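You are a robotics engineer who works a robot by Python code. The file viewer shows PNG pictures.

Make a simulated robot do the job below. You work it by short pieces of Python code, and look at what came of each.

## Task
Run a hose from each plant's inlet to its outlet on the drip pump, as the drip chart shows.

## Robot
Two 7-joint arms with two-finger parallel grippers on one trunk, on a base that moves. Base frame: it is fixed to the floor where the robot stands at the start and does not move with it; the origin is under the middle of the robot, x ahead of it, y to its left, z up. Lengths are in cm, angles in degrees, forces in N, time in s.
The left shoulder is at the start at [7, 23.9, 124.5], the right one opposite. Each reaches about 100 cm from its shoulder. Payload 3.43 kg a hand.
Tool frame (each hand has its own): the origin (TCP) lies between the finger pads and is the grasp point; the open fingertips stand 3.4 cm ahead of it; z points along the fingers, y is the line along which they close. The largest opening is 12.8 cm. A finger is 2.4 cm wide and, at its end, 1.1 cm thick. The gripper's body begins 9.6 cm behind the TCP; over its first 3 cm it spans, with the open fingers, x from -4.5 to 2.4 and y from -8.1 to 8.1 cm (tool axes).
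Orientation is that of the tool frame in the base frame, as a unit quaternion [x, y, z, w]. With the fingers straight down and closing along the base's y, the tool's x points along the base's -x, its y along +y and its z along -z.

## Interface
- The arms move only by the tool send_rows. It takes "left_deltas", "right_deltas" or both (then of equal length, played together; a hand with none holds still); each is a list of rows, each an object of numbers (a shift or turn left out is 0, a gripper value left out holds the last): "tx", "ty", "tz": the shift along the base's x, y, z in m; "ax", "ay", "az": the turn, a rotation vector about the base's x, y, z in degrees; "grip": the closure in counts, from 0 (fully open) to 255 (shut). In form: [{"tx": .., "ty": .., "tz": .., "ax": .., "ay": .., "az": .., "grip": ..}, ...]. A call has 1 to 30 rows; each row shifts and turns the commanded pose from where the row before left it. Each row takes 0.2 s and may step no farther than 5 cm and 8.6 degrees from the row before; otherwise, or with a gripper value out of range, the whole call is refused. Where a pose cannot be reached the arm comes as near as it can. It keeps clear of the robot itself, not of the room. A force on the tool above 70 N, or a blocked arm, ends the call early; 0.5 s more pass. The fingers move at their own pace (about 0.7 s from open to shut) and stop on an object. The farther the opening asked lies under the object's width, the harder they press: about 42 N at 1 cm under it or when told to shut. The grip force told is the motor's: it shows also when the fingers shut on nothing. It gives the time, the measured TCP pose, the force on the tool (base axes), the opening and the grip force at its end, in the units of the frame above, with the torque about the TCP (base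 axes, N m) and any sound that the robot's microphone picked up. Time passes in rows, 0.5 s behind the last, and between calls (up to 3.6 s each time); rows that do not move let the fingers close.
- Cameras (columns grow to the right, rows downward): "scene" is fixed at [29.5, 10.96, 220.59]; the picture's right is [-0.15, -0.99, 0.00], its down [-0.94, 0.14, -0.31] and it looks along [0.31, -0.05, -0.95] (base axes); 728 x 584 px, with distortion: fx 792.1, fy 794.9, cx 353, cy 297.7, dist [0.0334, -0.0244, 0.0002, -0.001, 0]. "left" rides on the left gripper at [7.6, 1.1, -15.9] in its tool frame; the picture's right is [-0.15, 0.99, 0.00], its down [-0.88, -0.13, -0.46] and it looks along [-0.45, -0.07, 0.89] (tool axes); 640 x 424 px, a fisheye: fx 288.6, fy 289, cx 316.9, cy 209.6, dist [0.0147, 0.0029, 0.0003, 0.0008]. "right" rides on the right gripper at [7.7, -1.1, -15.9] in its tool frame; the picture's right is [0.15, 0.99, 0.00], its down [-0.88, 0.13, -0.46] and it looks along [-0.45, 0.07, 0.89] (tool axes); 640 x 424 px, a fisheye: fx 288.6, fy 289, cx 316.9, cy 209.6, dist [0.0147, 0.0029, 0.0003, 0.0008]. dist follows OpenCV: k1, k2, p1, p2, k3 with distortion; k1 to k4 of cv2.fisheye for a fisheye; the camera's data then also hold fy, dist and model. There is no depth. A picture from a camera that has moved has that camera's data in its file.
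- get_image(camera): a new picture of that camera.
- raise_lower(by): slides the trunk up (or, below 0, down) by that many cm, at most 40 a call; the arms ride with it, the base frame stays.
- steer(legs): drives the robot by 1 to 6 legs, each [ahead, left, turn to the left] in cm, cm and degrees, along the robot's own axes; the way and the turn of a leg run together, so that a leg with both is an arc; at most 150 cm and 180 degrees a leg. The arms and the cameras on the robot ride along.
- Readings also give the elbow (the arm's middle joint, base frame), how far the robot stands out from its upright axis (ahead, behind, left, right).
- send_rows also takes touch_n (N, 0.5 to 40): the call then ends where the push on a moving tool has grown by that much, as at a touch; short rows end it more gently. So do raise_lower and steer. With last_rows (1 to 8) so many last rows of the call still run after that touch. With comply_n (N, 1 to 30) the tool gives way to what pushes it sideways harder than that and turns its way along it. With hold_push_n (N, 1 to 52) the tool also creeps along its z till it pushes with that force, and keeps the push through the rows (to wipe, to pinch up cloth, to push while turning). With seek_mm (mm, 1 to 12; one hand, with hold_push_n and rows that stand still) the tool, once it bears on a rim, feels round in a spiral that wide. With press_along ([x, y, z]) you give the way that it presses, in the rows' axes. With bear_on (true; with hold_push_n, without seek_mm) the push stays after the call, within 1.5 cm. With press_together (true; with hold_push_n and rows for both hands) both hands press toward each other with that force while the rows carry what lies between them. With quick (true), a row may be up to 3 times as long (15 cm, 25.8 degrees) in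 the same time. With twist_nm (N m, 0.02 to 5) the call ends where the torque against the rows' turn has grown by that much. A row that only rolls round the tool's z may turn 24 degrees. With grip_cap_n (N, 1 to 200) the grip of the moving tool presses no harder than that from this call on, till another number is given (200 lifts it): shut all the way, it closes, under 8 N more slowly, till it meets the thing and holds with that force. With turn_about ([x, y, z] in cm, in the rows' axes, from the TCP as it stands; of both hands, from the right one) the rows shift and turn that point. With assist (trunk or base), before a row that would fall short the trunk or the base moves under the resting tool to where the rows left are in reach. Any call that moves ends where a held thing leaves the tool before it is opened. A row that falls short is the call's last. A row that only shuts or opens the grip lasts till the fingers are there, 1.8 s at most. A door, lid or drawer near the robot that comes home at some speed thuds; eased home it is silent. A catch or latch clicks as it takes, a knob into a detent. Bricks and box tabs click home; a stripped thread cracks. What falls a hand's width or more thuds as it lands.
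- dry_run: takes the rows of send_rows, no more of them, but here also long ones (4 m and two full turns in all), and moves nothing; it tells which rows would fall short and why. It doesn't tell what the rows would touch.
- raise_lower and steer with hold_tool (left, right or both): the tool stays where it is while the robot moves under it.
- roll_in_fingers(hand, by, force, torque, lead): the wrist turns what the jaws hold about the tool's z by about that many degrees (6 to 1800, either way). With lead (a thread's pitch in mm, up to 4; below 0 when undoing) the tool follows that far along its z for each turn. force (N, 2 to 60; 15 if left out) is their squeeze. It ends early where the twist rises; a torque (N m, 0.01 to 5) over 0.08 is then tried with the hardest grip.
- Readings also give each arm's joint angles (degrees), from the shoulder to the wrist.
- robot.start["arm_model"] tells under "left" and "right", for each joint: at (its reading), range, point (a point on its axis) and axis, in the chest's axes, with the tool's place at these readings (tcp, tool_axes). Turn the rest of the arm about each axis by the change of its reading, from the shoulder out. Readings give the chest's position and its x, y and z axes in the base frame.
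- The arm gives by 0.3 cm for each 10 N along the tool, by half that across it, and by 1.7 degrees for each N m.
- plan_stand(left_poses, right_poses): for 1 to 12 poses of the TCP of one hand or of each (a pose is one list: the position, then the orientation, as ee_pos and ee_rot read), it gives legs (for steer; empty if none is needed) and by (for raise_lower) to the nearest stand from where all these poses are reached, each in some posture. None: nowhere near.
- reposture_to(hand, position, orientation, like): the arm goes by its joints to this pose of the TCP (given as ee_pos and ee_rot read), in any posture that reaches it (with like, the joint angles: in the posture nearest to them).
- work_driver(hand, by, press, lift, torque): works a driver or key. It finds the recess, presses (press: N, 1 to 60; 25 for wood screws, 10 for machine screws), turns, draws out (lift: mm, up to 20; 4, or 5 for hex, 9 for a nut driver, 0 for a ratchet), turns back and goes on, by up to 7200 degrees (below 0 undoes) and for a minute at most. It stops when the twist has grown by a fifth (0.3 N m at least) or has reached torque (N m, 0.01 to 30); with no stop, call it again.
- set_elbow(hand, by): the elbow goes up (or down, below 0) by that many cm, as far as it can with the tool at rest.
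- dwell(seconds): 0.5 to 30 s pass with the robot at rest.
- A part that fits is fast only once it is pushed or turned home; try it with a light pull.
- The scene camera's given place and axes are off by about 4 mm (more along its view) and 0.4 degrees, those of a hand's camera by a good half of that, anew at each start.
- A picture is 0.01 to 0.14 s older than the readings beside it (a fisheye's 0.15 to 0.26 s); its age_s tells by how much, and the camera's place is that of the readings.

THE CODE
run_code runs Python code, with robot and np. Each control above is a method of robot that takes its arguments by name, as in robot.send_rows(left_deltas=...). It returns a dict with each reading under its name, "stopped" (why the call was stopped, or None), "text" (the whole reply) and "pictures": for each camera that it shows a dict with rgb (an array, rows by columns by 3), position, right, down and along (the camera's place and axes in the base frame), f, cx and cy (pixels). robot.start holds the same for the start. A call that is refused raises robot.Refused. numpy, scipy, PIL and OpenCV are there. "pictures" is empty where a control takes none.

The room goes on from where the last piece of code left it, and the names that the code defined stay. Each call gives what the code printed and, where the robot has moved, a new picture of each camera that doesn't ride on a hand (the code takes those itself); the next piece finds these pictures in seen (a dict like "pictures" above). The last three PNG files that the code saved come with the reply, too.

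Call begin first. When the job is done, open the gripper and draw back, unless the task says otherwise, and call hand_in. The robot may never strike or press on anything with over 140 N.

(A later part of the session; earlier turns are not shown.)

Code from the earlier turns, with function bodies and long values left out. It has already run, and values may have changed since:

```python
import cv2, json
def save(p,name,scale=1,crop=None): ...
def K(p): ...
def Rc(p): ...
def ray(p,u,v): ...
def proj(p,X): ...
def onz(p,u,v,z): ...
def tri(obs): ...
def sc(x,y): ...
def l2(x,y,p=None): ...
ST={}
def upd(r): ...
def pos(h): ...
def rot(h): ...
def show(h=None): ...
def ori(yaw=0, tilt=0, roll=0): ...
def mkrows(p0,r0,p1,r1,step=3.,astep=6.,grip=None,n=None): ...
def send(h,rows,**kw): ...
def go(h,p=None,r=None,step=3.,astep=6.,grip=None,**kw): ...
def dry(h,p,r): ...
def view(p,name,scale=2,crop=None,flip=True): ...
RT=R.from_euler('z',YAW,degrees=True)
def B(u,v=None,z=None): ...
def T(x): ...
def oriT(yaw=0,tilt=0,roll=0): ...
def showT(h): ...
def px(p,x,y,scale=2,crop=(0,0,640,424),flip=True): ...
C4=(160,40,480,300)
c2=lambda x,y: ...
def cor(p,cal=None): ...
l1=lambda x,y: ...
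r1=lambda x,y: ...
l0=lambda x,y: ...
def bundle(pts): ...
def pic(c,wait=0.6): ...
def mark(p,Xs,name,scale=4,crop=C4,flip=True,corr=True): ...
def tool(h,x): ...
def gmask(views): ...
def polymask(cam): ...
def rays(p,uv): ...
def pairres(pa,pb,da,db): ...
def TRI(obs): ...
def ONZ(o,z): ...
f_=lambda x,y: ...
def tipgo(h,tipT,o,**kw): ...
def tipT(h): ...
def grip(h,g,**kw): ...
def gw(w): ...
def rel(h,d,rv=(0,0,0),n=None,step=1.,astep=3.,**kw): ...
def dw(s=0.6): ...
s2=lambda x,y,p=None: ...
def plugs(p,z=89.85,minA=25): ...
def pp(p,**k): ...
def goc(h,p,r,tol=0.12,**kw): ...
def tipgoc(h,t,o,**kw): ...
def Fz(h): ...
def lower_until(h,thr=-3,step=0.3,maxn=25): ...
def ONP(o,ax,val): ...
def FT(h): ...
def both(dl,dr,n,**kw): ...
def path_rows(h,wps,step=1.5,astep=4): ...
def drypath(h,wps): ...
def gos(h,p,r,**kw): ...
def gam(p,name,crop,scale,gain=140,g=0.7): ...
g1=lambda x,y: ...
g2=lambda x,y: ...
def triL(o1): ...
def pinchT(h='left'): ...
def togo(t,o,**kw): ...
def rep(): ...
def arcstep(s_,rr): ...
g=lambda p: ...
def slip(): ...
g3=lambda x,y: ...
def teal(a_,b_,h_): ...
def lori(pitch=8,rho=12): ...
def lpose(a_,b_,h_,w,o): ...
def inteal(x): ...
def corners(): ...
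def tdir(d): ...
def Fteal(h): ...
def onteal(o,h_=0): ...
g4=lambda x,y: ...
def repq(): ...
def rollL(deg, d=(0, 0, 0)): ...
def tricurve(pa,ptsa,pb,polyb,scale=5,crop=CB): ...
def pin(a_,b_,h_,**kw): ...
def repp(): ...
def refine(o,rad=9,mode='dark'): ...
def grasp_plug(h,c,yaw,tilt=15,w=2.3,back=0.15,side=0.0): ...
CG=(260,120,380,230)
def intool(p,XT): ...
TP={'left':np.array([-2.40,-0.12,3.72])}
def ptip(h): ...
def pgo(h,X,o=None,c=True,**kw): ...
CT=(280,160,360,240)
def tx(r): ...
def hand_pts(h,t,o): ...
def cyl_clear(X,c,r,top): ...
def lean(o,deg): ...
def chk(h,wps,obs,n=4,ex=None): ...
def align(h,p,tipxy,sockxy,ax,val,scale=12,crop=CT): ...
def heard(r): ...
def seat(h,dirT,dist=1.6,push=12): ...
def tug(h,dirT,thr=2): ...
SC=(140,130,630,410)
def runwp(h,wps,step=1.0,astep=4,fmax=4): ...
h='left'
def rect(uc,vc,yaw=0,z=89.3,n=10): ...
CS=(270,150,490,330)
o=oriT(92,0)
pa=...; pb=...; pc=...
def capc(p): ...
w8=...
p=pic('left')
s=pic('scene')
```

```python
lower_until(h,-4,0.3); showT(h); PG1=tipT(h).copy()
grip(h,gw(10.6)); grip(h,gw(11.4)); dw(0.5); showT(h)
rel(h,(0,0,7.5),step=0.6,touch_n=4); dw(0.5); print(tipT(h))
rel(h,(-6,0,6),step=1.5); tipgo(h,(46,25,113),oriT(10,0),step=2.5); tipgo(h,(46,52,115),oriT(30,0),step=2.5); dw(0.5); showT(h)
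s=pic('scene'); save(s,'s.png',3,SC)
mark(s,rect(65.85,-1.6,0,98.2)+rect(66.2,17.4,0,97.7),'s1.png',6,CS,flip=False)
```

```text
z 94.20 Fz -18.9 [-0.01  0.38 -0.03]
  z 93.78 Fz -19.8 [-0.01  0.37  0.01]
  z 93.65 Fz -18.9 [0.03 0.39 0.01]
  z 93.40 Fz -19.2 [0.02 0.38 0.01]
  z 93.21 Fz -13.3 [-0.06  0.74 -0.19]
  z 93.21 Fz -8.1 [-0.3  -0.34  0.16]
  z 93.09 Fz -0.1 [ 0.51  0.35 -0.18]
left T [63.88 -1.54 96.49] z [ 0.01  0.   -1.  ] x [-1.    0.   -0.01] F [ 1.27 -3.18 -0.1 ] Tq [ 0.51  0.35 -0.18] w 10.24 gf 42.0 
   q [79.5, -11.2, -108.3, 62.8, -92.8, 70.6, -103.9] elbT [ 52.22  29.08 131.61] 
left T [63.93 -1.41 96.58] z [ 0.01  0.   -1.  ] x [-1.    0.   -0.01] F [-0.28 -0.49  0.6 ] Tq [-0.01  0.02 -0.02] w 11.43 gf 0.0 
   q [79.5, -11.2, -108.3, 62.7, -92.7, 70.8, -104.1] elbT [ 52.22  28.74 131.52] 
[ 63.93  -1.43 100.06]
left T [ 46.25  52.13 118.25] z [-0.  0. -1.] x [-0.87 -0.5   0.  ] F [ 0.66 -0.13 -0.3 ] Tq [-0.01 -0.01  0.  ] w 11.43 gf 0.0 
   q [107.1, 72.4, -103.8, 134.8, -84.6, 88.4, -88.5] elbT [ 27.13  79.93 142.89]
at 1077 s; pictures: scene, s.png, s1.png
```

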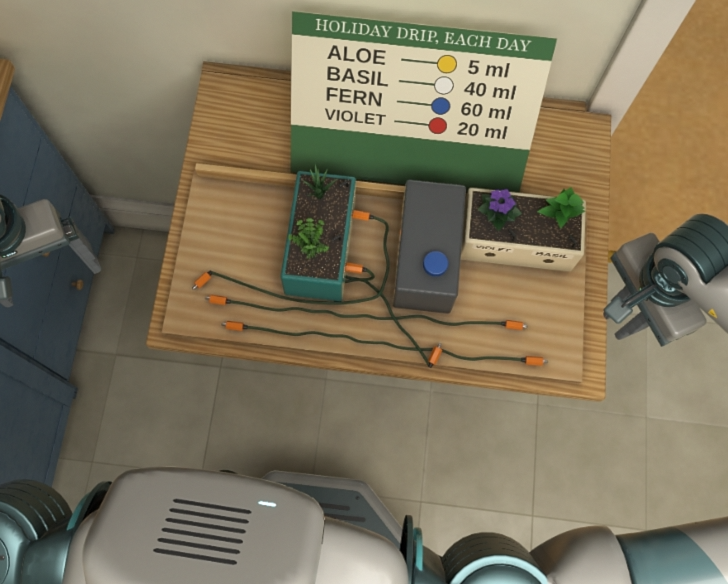

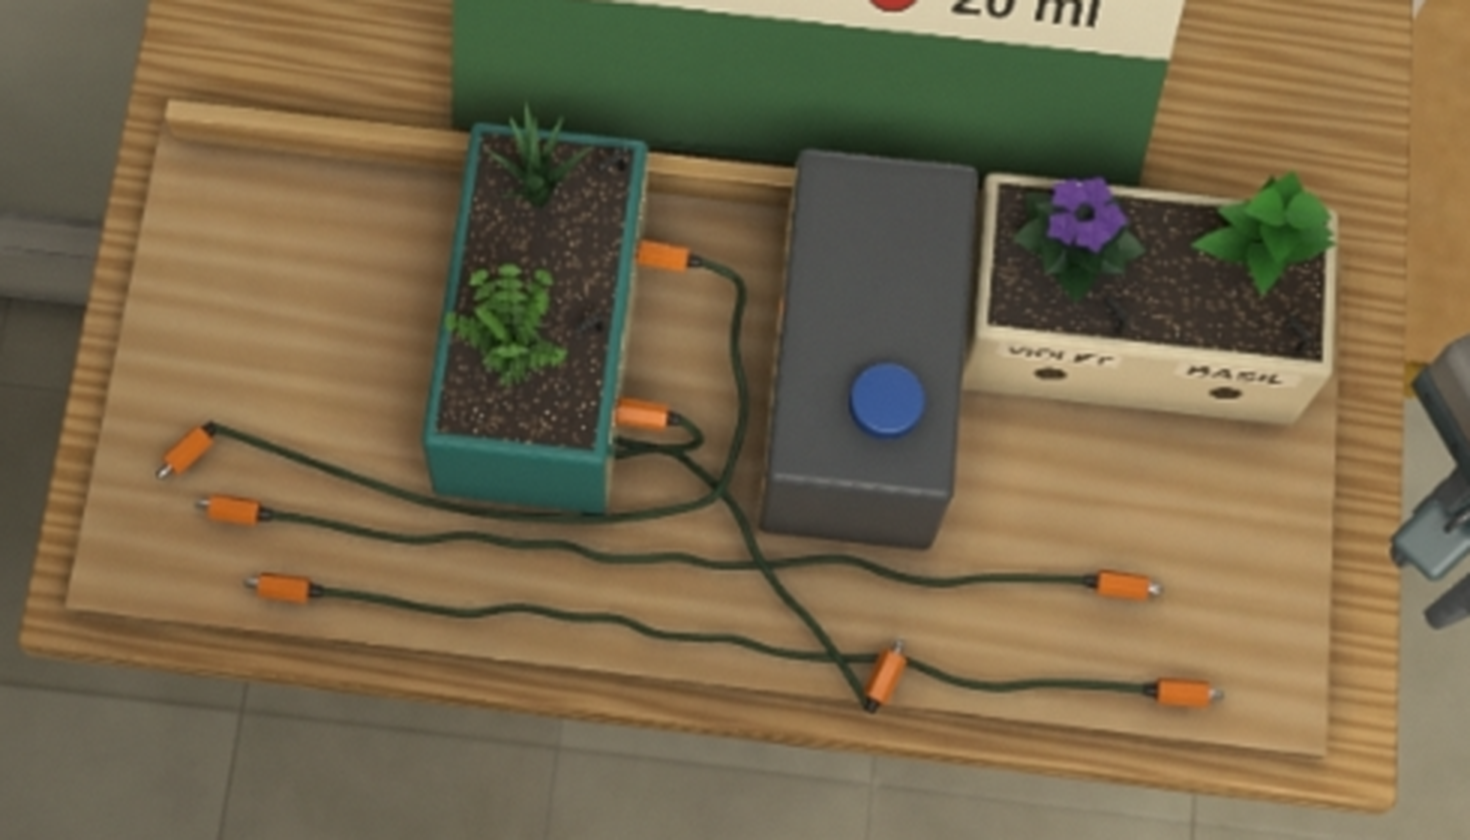

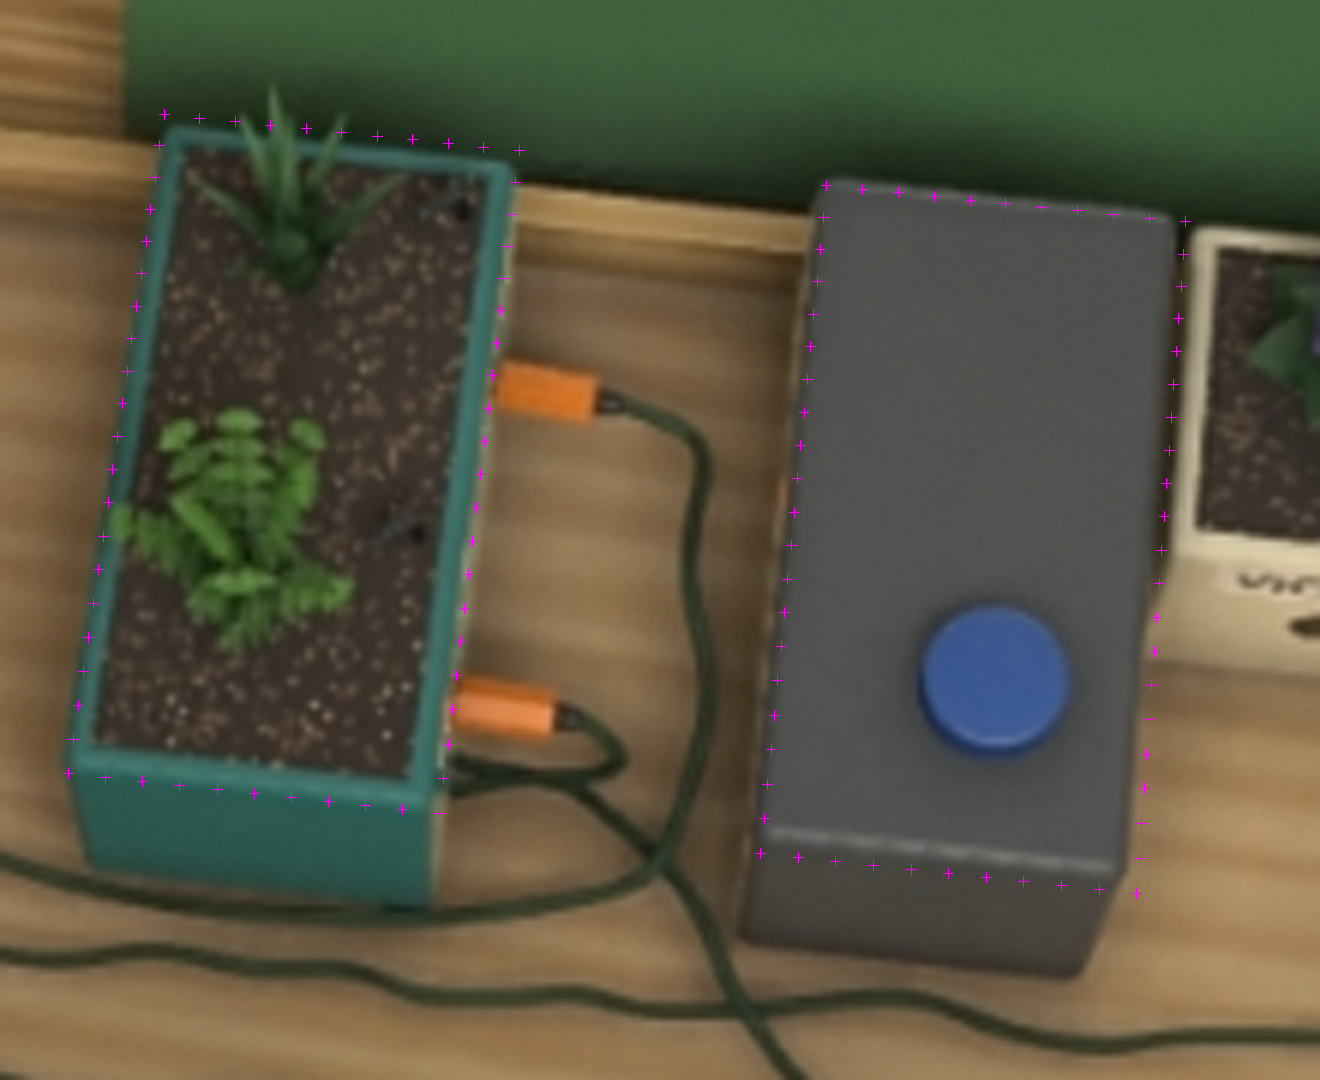

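```python
h='right'
tipgo(h,(55,-18,96),oriT(-90,15),step=2,astep=5,grip=gw(4)); dw(0.5); showT(h)
p=pic('right'); pp(p)
c3=min(plugs(p),key=lambda o_:np.hypot(*(o_['c'][:2]-[55,-17.3]))); print(c3)
ok=grasp_plug(h,c3['c'][:2],c3['ang']-180,tilt=15,w=2.4,back=0.2); print(ok)
RG=pic('right'); view(RG,'r.png',10,CG); view(p,'r0.png',2)
```

```text
right T [ 54.89 -17.05  99.11] z [ 0.   -0.26 -0.97] x [ 0.    0.97 -0.26] F [ 0.53 -1.2  -0.6 ] Tq [0.01 0.02 0.  ] w 4.03 gf 0.2 
   q [87.4, 50.8, -114.1, 117.9, -109.8, 82.2, -18.3] elbT [ 41.04 -39.27 135.56] 
{'c': array([ 55.14, -17.47,  89.85]), 'ang': np.float64(89.1), 'size': array([2.89, 1.43]), 'A': 463, 'px': array([322.04, 136.35])}
{'c': array([ 49.29, -21.11,  89.85]), 'ang': np.float64(90.2), 'size': array([2.8 , 1.45]), 'A': 357, 'px': array([255.93, 161.71])}
{'c': array([ 55.14, -17.47,  89.85]), 'ang': np.float64(89.1), 'size': array([2.89, 1.43]), 'A': 463, 'px': array([322.04, 136.35])}
at [ 55.04 -17.22  89.58] want [ 55.14 -17.27] 89.64058285412302
w 1.33 F [-0.05  0.19 -0.2 ]
True
at 1087 s; pictures: scene, r.png, r0.png
```

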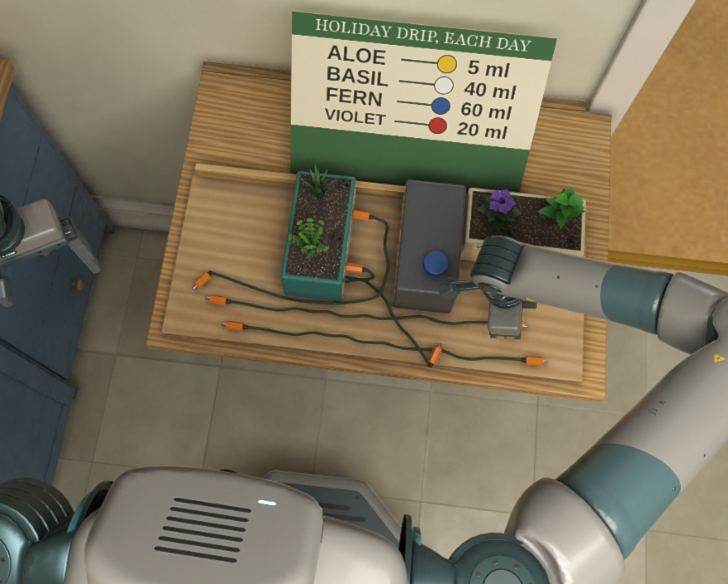

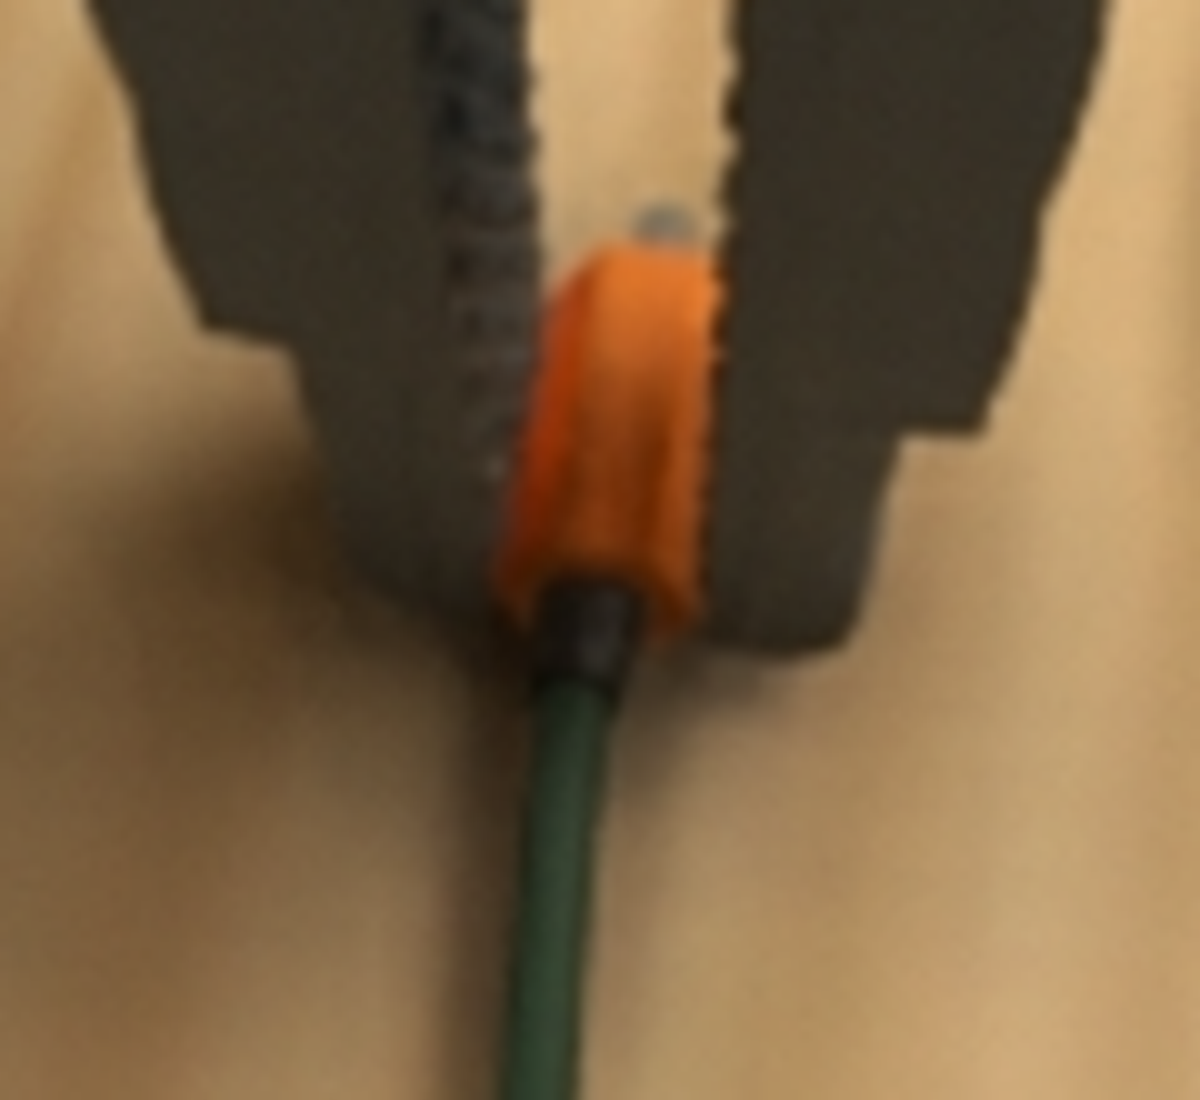

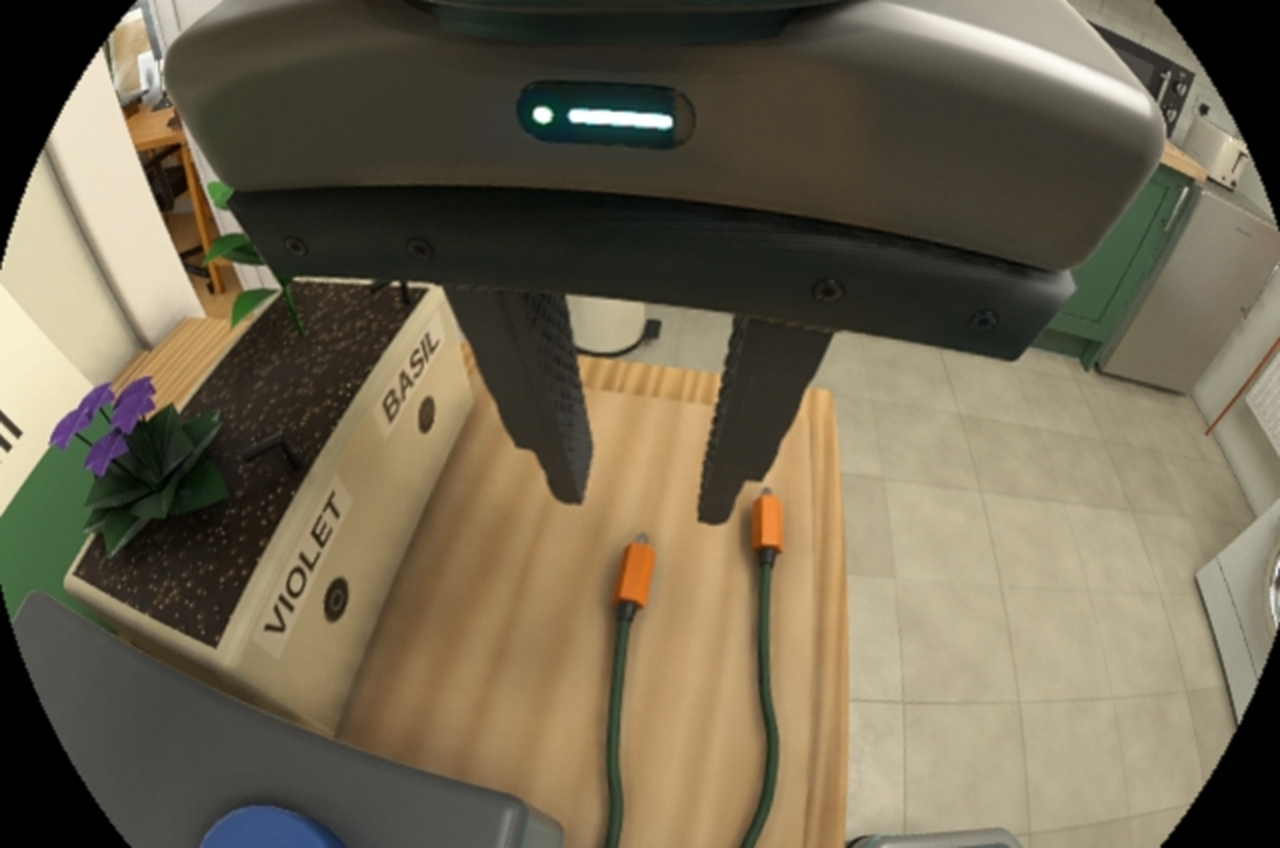

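```python
TP[h]=intool(RG,ONZ(px(RG,665,232,10,CG),89.83)); print(TP[h])
VIO=np.array([66.1,-12.0,93.05]); BAS=np.array([66.0,-22.0,93.07])
w=[((55.5,-17,92.5),oriT(-90,15)),((59,-13.5,93),oriT(0,15))]
print(drypath(h,w)); runwp(h,w,0.8,4)
pgo(h,VIO+[-1.1,0,0.1],oriT(0,15),step=0.6); dw(0.5); print(ptip(h)); showT(h)
A1=pic(h); mark(A1,[tool(h,TP[h]),B(*VIO)],'r.png',12,CT); view(A1,'r0.png',2)
```

```text
[-2.13  0.27  3.66]
every row is in reach
[ 55.57 -16.8   92.53] [0.38 0.52 0.5 ] 1.33
[ 58.99 -13.82  92.92] [-0.56  0.16  0.4 ] 1.33
[ 64.98 -11.99  93.12]
right T [ 61.98 -12.29  96.11] z [ 0.26  0.01 -0.97] x [-0.97 -0.   -0.26] F [-0.19 -0.46  0.3 ] Tq [ 0.01 -0.03  0.01] w 1.33 gf 42.1 
   q [89.0, 49.0, -121.8, 113.5, -121.7, 56.0, -102.5] elbT [ 41.86 -38.35 136.33]
at 1099 s; pictures: scene, r.png, r0.png
```

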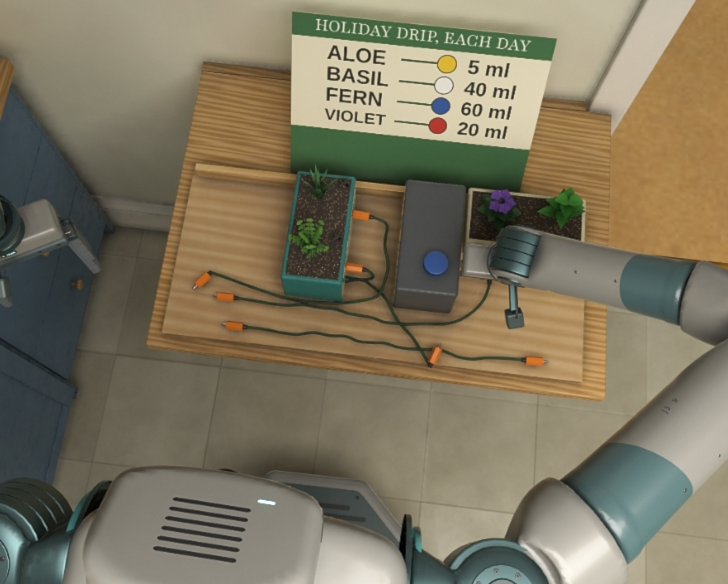

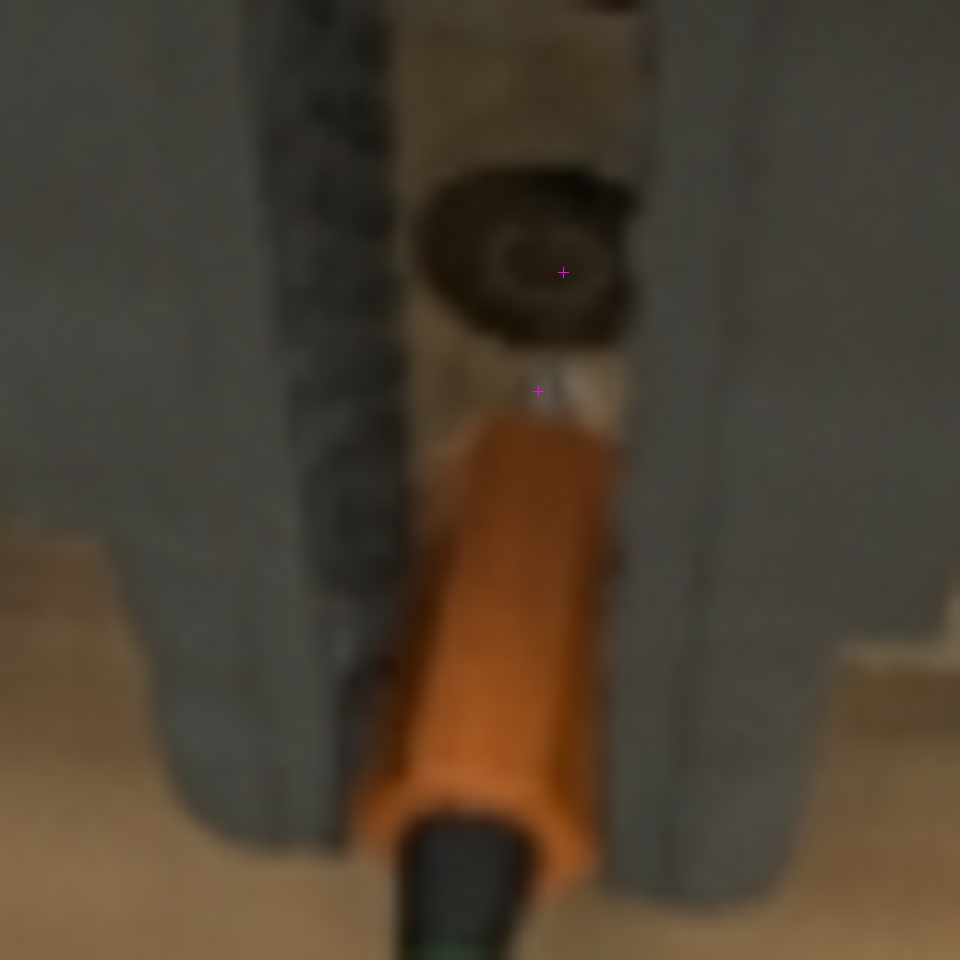

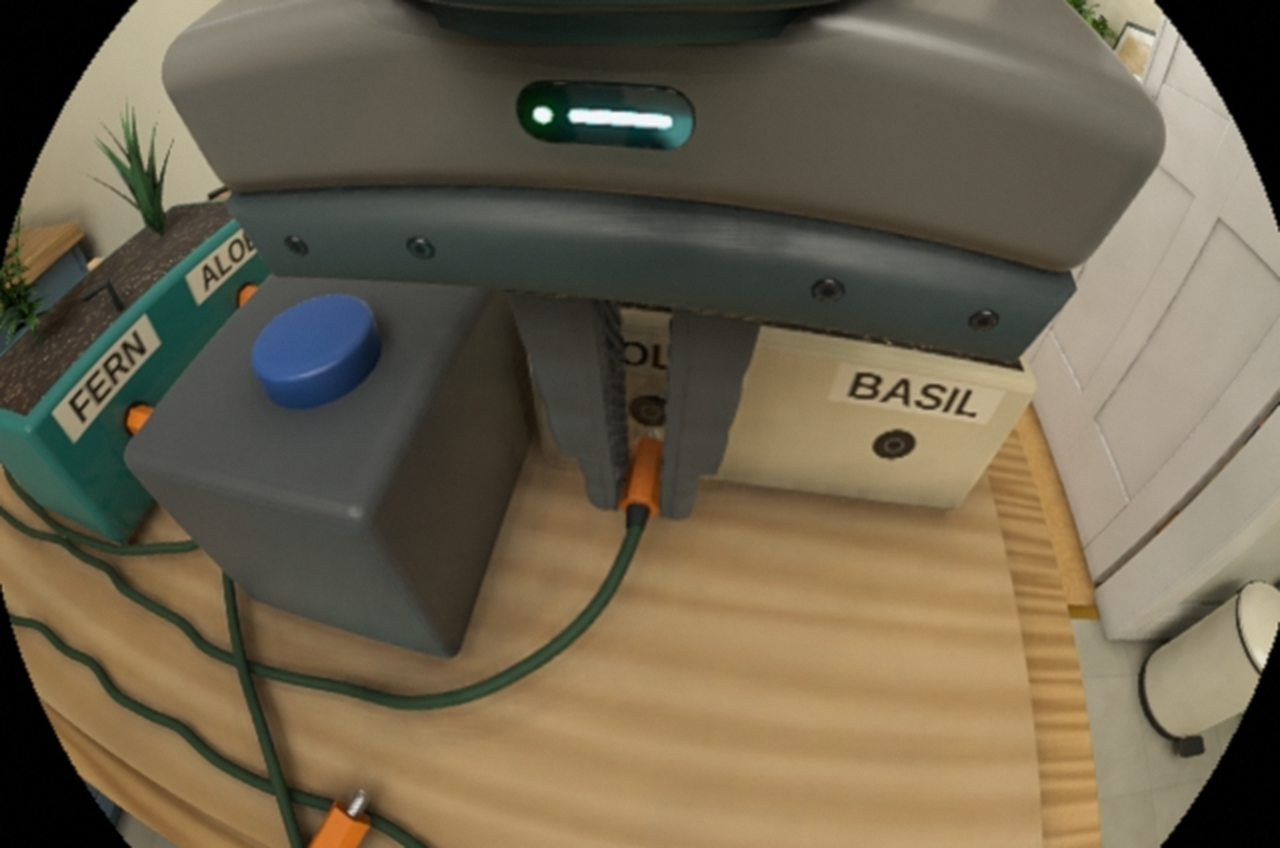

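```python
d=align(h,A1,(552,392),(548,265),0,66.1)
rel(h,(0.4,d[1],d[2]-0.08),n=2); dw(0.5); print(ptip(h))
for i in range(22):
    r=rel(h,(0.1,0,0),n=1); hh=heard(r); r=dw(0.5); hh+=heard(r); print(ptip(h),FT(h),hh)
    if hh or FT(h)[0]<-10: break
```

```text
tip [ 64.99 -12.07  93.12] sock [ 66.1  -11.89  93.1 ] d [ 1.11  0.18 -0.01]
[ 65.31 -11.69  93.1 ]
[ 65.41 -11.67  93.08] [-0.92 -0.04 -0.4 ] []
[ 65.58 -11.8   93.23] [-0.61 -0.06 -0.6 ] []
[ 65.71 -11.82  93.06] [ 0.36 -0.94  0.1 ] []
[ 65.71 -11.82  93.06] [-0.77 -0.21 -0.8 ] []
[ 65.83 -11.76  93.3 ] [-3.16  0.6   0.8 ] []
[ 65.76 -11.71  93.07] [-4.7  -0.22  1.5 ] []
[ 65.76 -11.71  93.07] [-4.03 -0.04  2.  ] []
[ 65.78 -11.7   93.07] [-5.69 -0.8   4.  ] []
[ 66.   -11.76  93.21] [-7.97  0.76  2.9 ] []
[ 66.06 -11.76  93.22] [-9.08  0.67  5.1 ] []
[ 66.16 -11.69  93.33] [-5.84  0.92  7.7 ] []
[ 66.23 -11.76  93.32] [-6.15  2.08  6.7 ] []
[ 66.26 -11.75  93.32] [-7.12  2.23  5.8 ] []
[ 66.62 -11.7   93.35] [-7.49  2.45  7.4 ] []
[ 66.68 -11.67  93.33] [-5.78  3.42  5.9 ] ['heard: snap']
at 1114 s; pictures: scene
```

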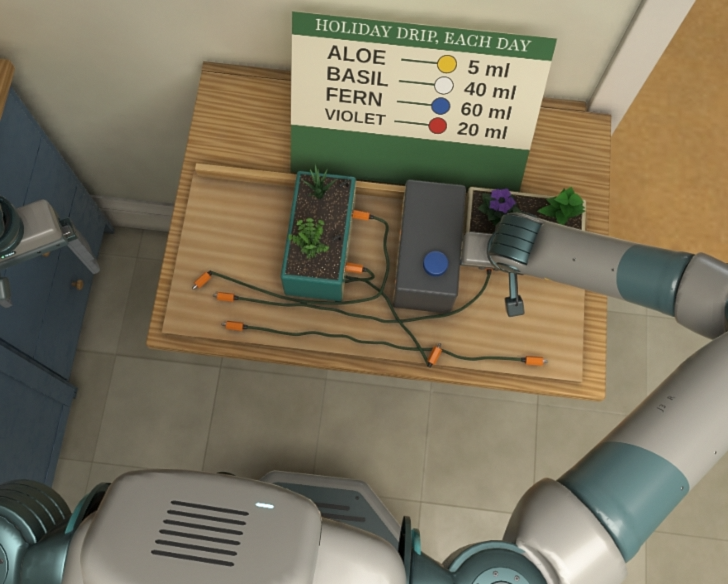

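```python
def relax(h,dirT,n=3):
    dirT=np.array(dirT,float)
    for i in range(n):
        dw(0.5); f=FT(h); f=f-dirT*(f@dirT)
        if np.linalg.norm(f)<1.8: break
        rel(h,np.clip(f*np.array([0.02,0.02,0.028]),-0.25,0.25),n=1)
    print('relaxed',FT(h))
def home(h,dirT,push=12):
    r=upd(robot.send_rows(**{h+'_deltas':[{}]*10},hold_push_n=push,press_along=[float(x) for x in RT.apply(np.array(dirT,float))])); tx(r); print(ptip(h),FT(h)); dw(0.5); print(ptip(h),FT(h))
relax(h,(1,0,0)); home(h,(1,0,0)); relax(h,(1,0,0))
A4=pic(h); mark(A4,[tool(h,TP[h])],'r.png',12,CT)
```

```text
relaxed [-4.4   1.72  0.2 ]
time_s: 1119.1
[ 66.94 -11.6   93.42] [-12.52   1.51   1.2 ]
[ 66.94 -11.6   93.41] [-12.31   0.74   1.1 ]
relaxed [-12.32  -0.4   -0.5 ]
at 1122 s; pictures: scene, r.png
```

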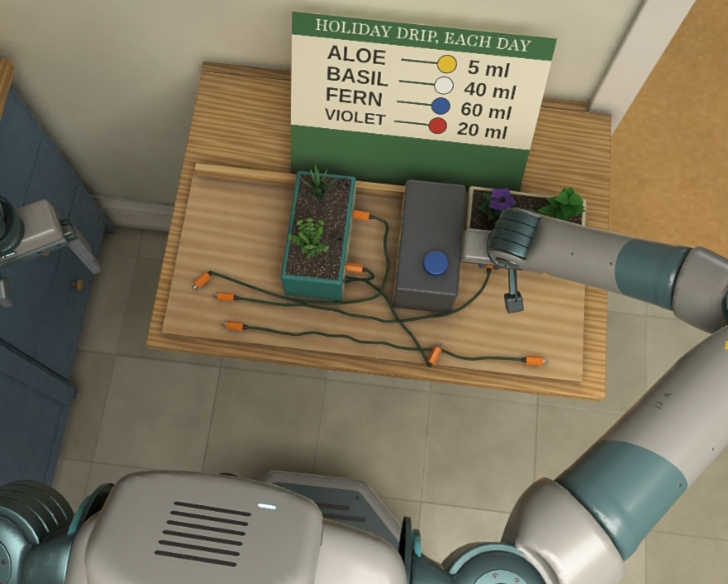

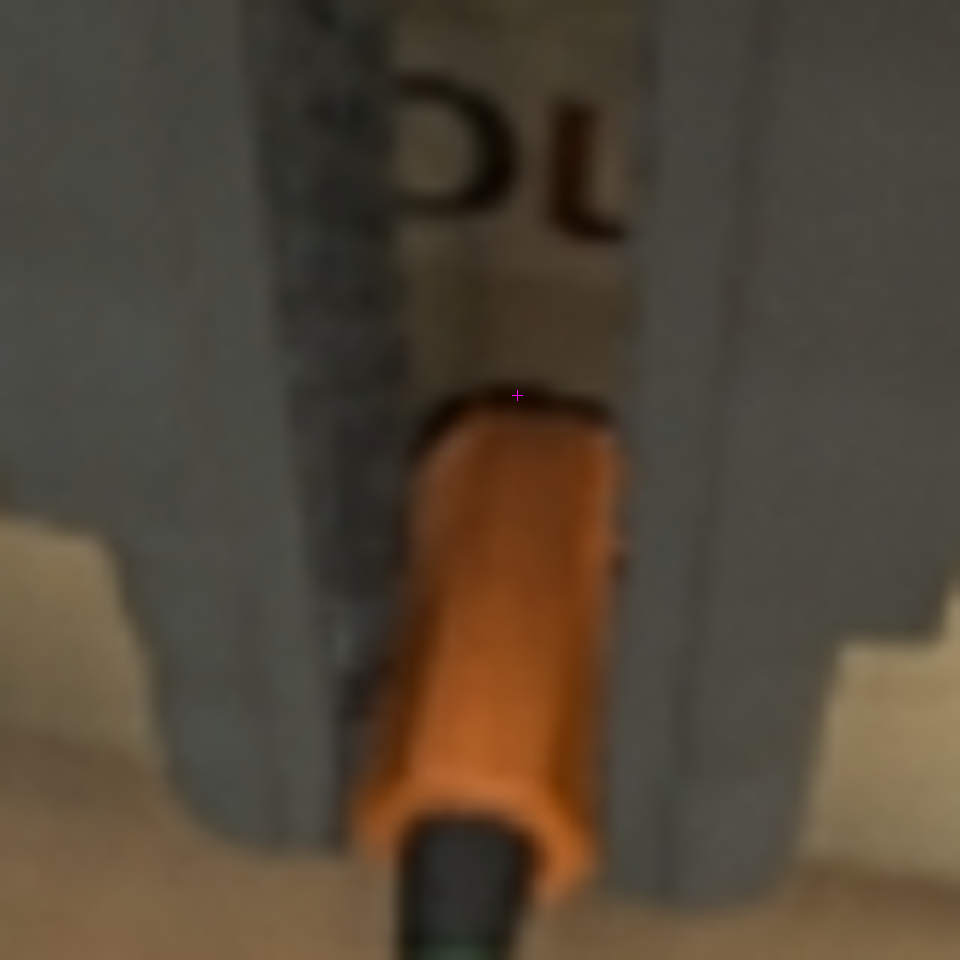

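```python
rel(h,(-0.25,0,0),n=2); tug(h,(1,0,0))
grip(h,gw(3.0)); dw(0.5)
rel(h,(-1,0,2.5),step=0.6); rel(h,(-4,0,2),step=1)
A5=pic(h); view(A5,'r0.png',4,C4)
tipgo(h,(49.3,-21.5,96),oriT(-90,15),step=1.5,astep=5,grip=gw(4)); dw(0.5); showT(h)
p=pic('right'); pp(p)
c4=min(plugs(p),key=lambda o_:np.hypot(*(o_['c'][:2]-[49.3,-21.1]))); print(c4)
ok=grasp_plug(h,c4['c'][:2],c4['ang']-180,tilt=15,w=2.4,back=0.25); print(ok)
RG=pic('right'); view(RG,'r.png',10,CG)
```

```text
tug moved 0.00 pull -3.9 []
  tug moved -0.00 pull -2.2 []
  tug moved -0.01 pull -2.0 []
  tug moved -0.00 pull 1.3 []
  tug moved -0.02 pull 2.7 []
right T [ 49.4  -20.69  99.11] z [-0.01 -0.26 -0.96] x [-0.    0.96 -0.26] F [-0.43 -0.32 -0.4 ] Tq [-0.03 -0.01 -0.01] w 4.05 gf 0.1 
   q [87.7, 59.0, -115.6, 126.8, -113.0, 83.5, -17.4] elbT [ 36.35 -42.98 135.08] 
{'c': array([ 68.1 , -12.62,  89.85]), 'ang': np.float64(176.9), 'size': array([3.7 , 1.63]), 'A': 467, 'px': array([532.66, 101.86])}
{'c': array([ 49.21, -21.23,  89.85]), 'ang': np.float64(96.3), 'size': array([2.82, 1.37]), 'A': 433, 'px': array([318.38, 138.57])}
{'c': array([ 49.21, -21.23,  89.85]), 'ang': np.float64(96.3), 'size': array([2.82, 1.37]), 'A': 433, 'px': array([318.38, 138.57])}
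at [ 49.02 -21.05  89.67] want [ 49.19 -20.98] 89.64058285412302
w 1.32 F [1.43 0.07 2.2 ]
True
at 1145 s; pictures: scene, r0.png, r.png
```

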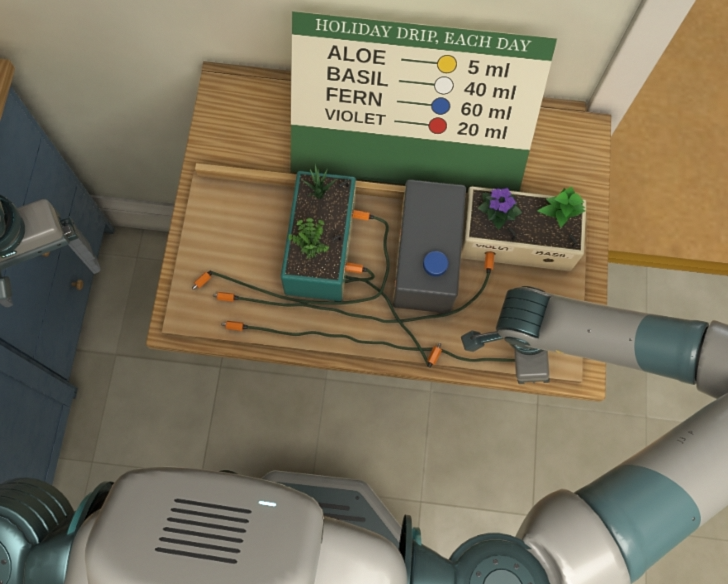

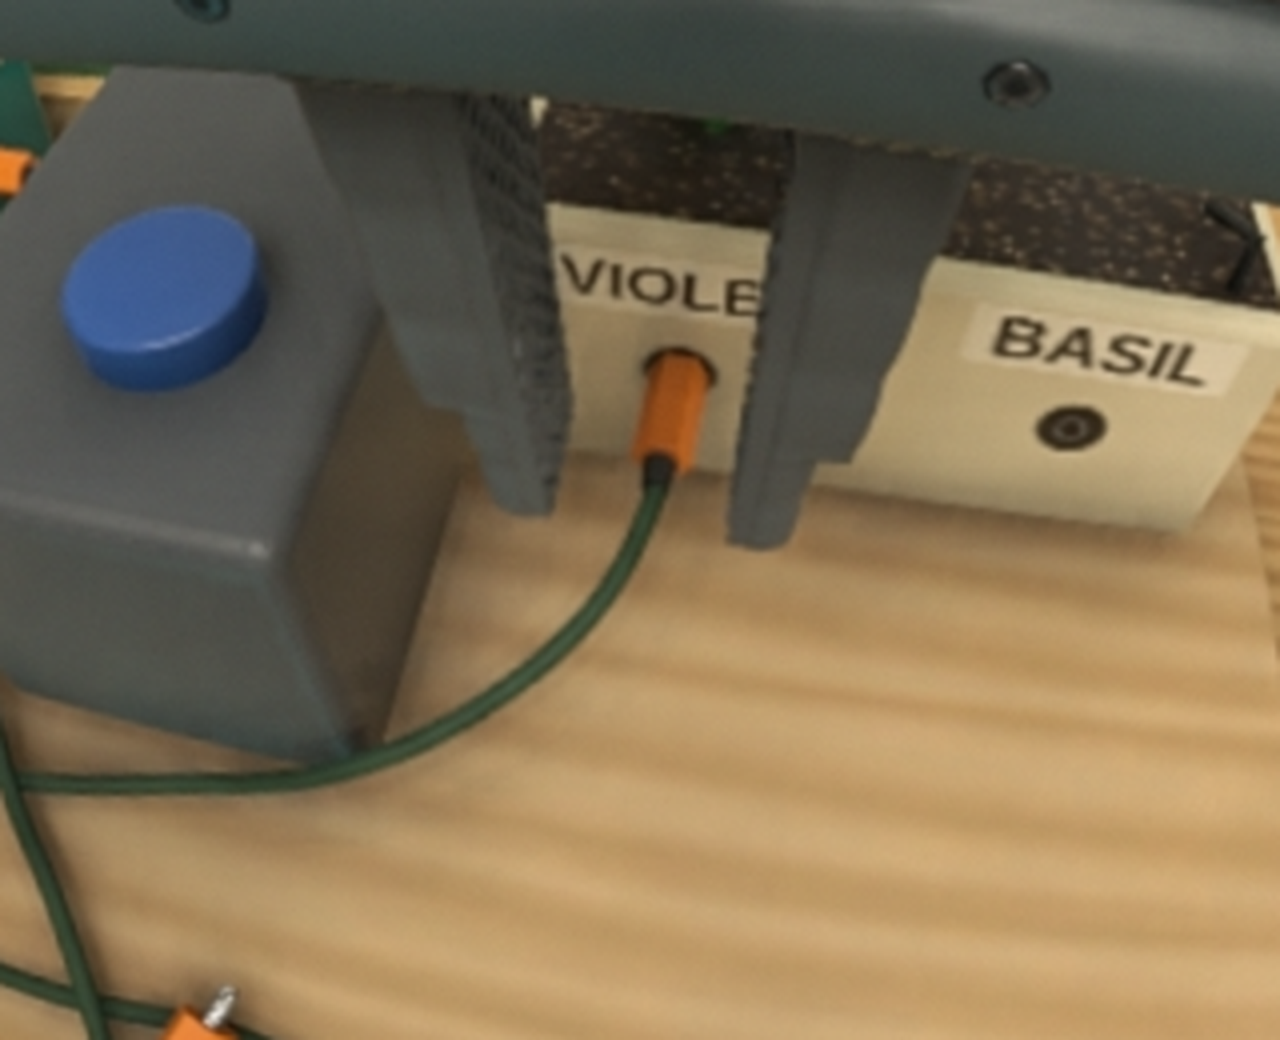

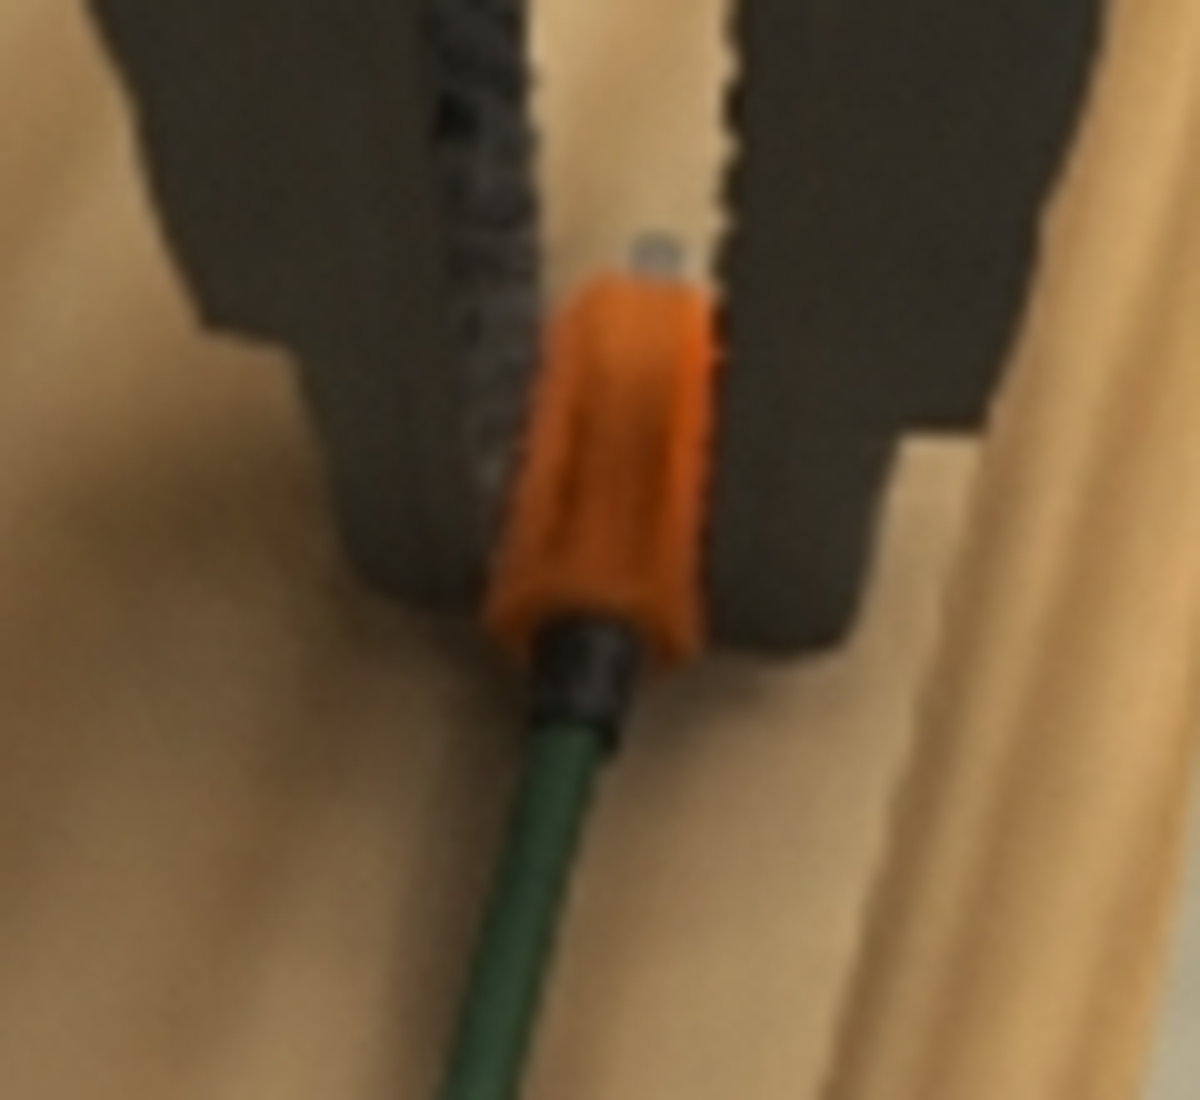

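```python
def shiftgrip(h,dist,w=2.2):
    x=RT.inv().apply(rot(h).apply([1,0,0])); x[2]=0; x/=np.linalg.norm(x)
    grip(h,gw(w)); rel(h,(0,0,0.1),n=1); rel(h,x*dist,n=3); rel(h,(0,0,-0.08),n=1); dw(0.5); grip(h,255); dw(0.5); print(tipT(h),ST[h+'_width'],FT(h))
shiftgrip(h,0.55)
RG=pic('right'); view(RG,'r.png',10,CG)
```

```text
[ 49.16 -20.47  89.62] 1.33 [-0.45 -0.64  1.7 ]
at 1149 s; pictures: scene, r.png
```

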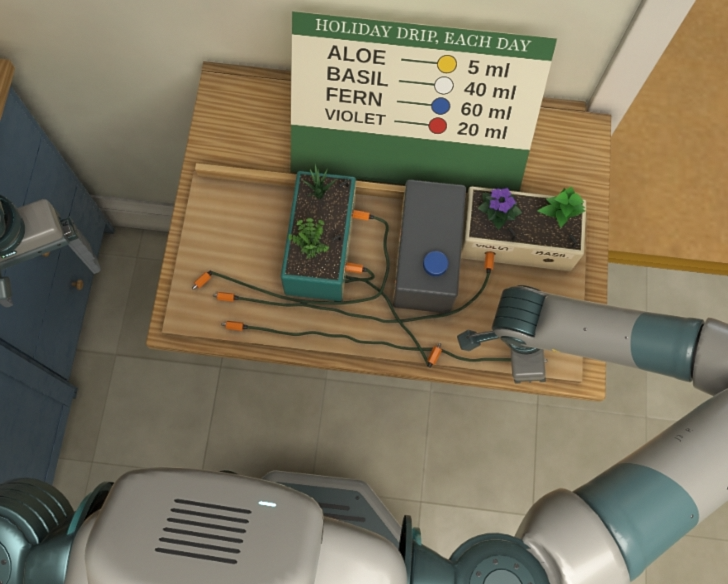

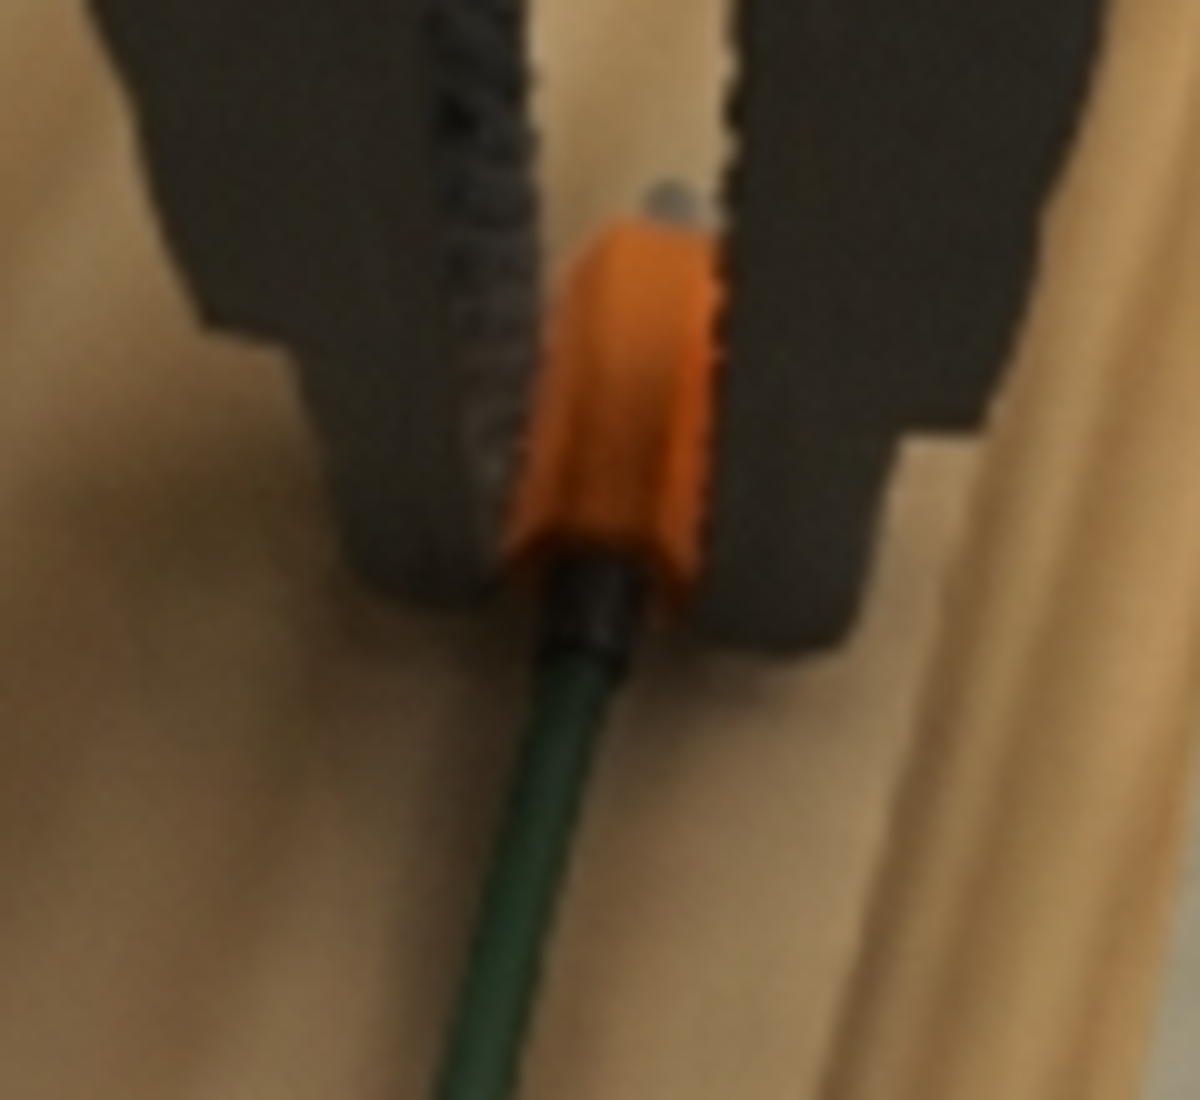

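```python
TP[h]=intool(RG,ONZ(px(RG,671,206,10,CG),89.83)); print(TP[h])
w=[((49.5,-20.8,91.5),oriT(-84,15)),((58,-22,93),oriT(0,15))]
print(drypath(h,w)); runwp(h,w,0.8,4)
pgo(h,BAS+[-1.2,0,0.25],oriT(0,15),step=0.6); dw(0.5); print(ptip(h)); showT(h)
A1=pic(h); mark(A1,[tool(h,TP[h]),B(*BAS)],'r.png',12,CT); view(A1,'r0.png',2)
```

```text
[-2.65  0.01  3.88]
every row is in reach
[ 49.49 -20.71  91.52] [-0.15 -0.97 -0.2 ] 1.33
[ 58.05 -22.33  93.02] [ 0.38  0.52 -0.2 ] 1.33
[ 64.8  -22.14  93.27]
right T [ 61.25 -22.11  96.34] z [ 0.26 -0.   -0.97] x [-0.97  0.   -0.26] F [-0.52  0.38 -0.3 ] Tq [ 0.03 -0.01 -0.01] w 1.33 gf 41.7 
   q [88.8, 61.0, -120.0, 111.5, -118.3, 53.7, -117.4] elbT [ 35.24 -43.79 135.84]
at 1161 s; pictures: scene, r.png, r0.png
```

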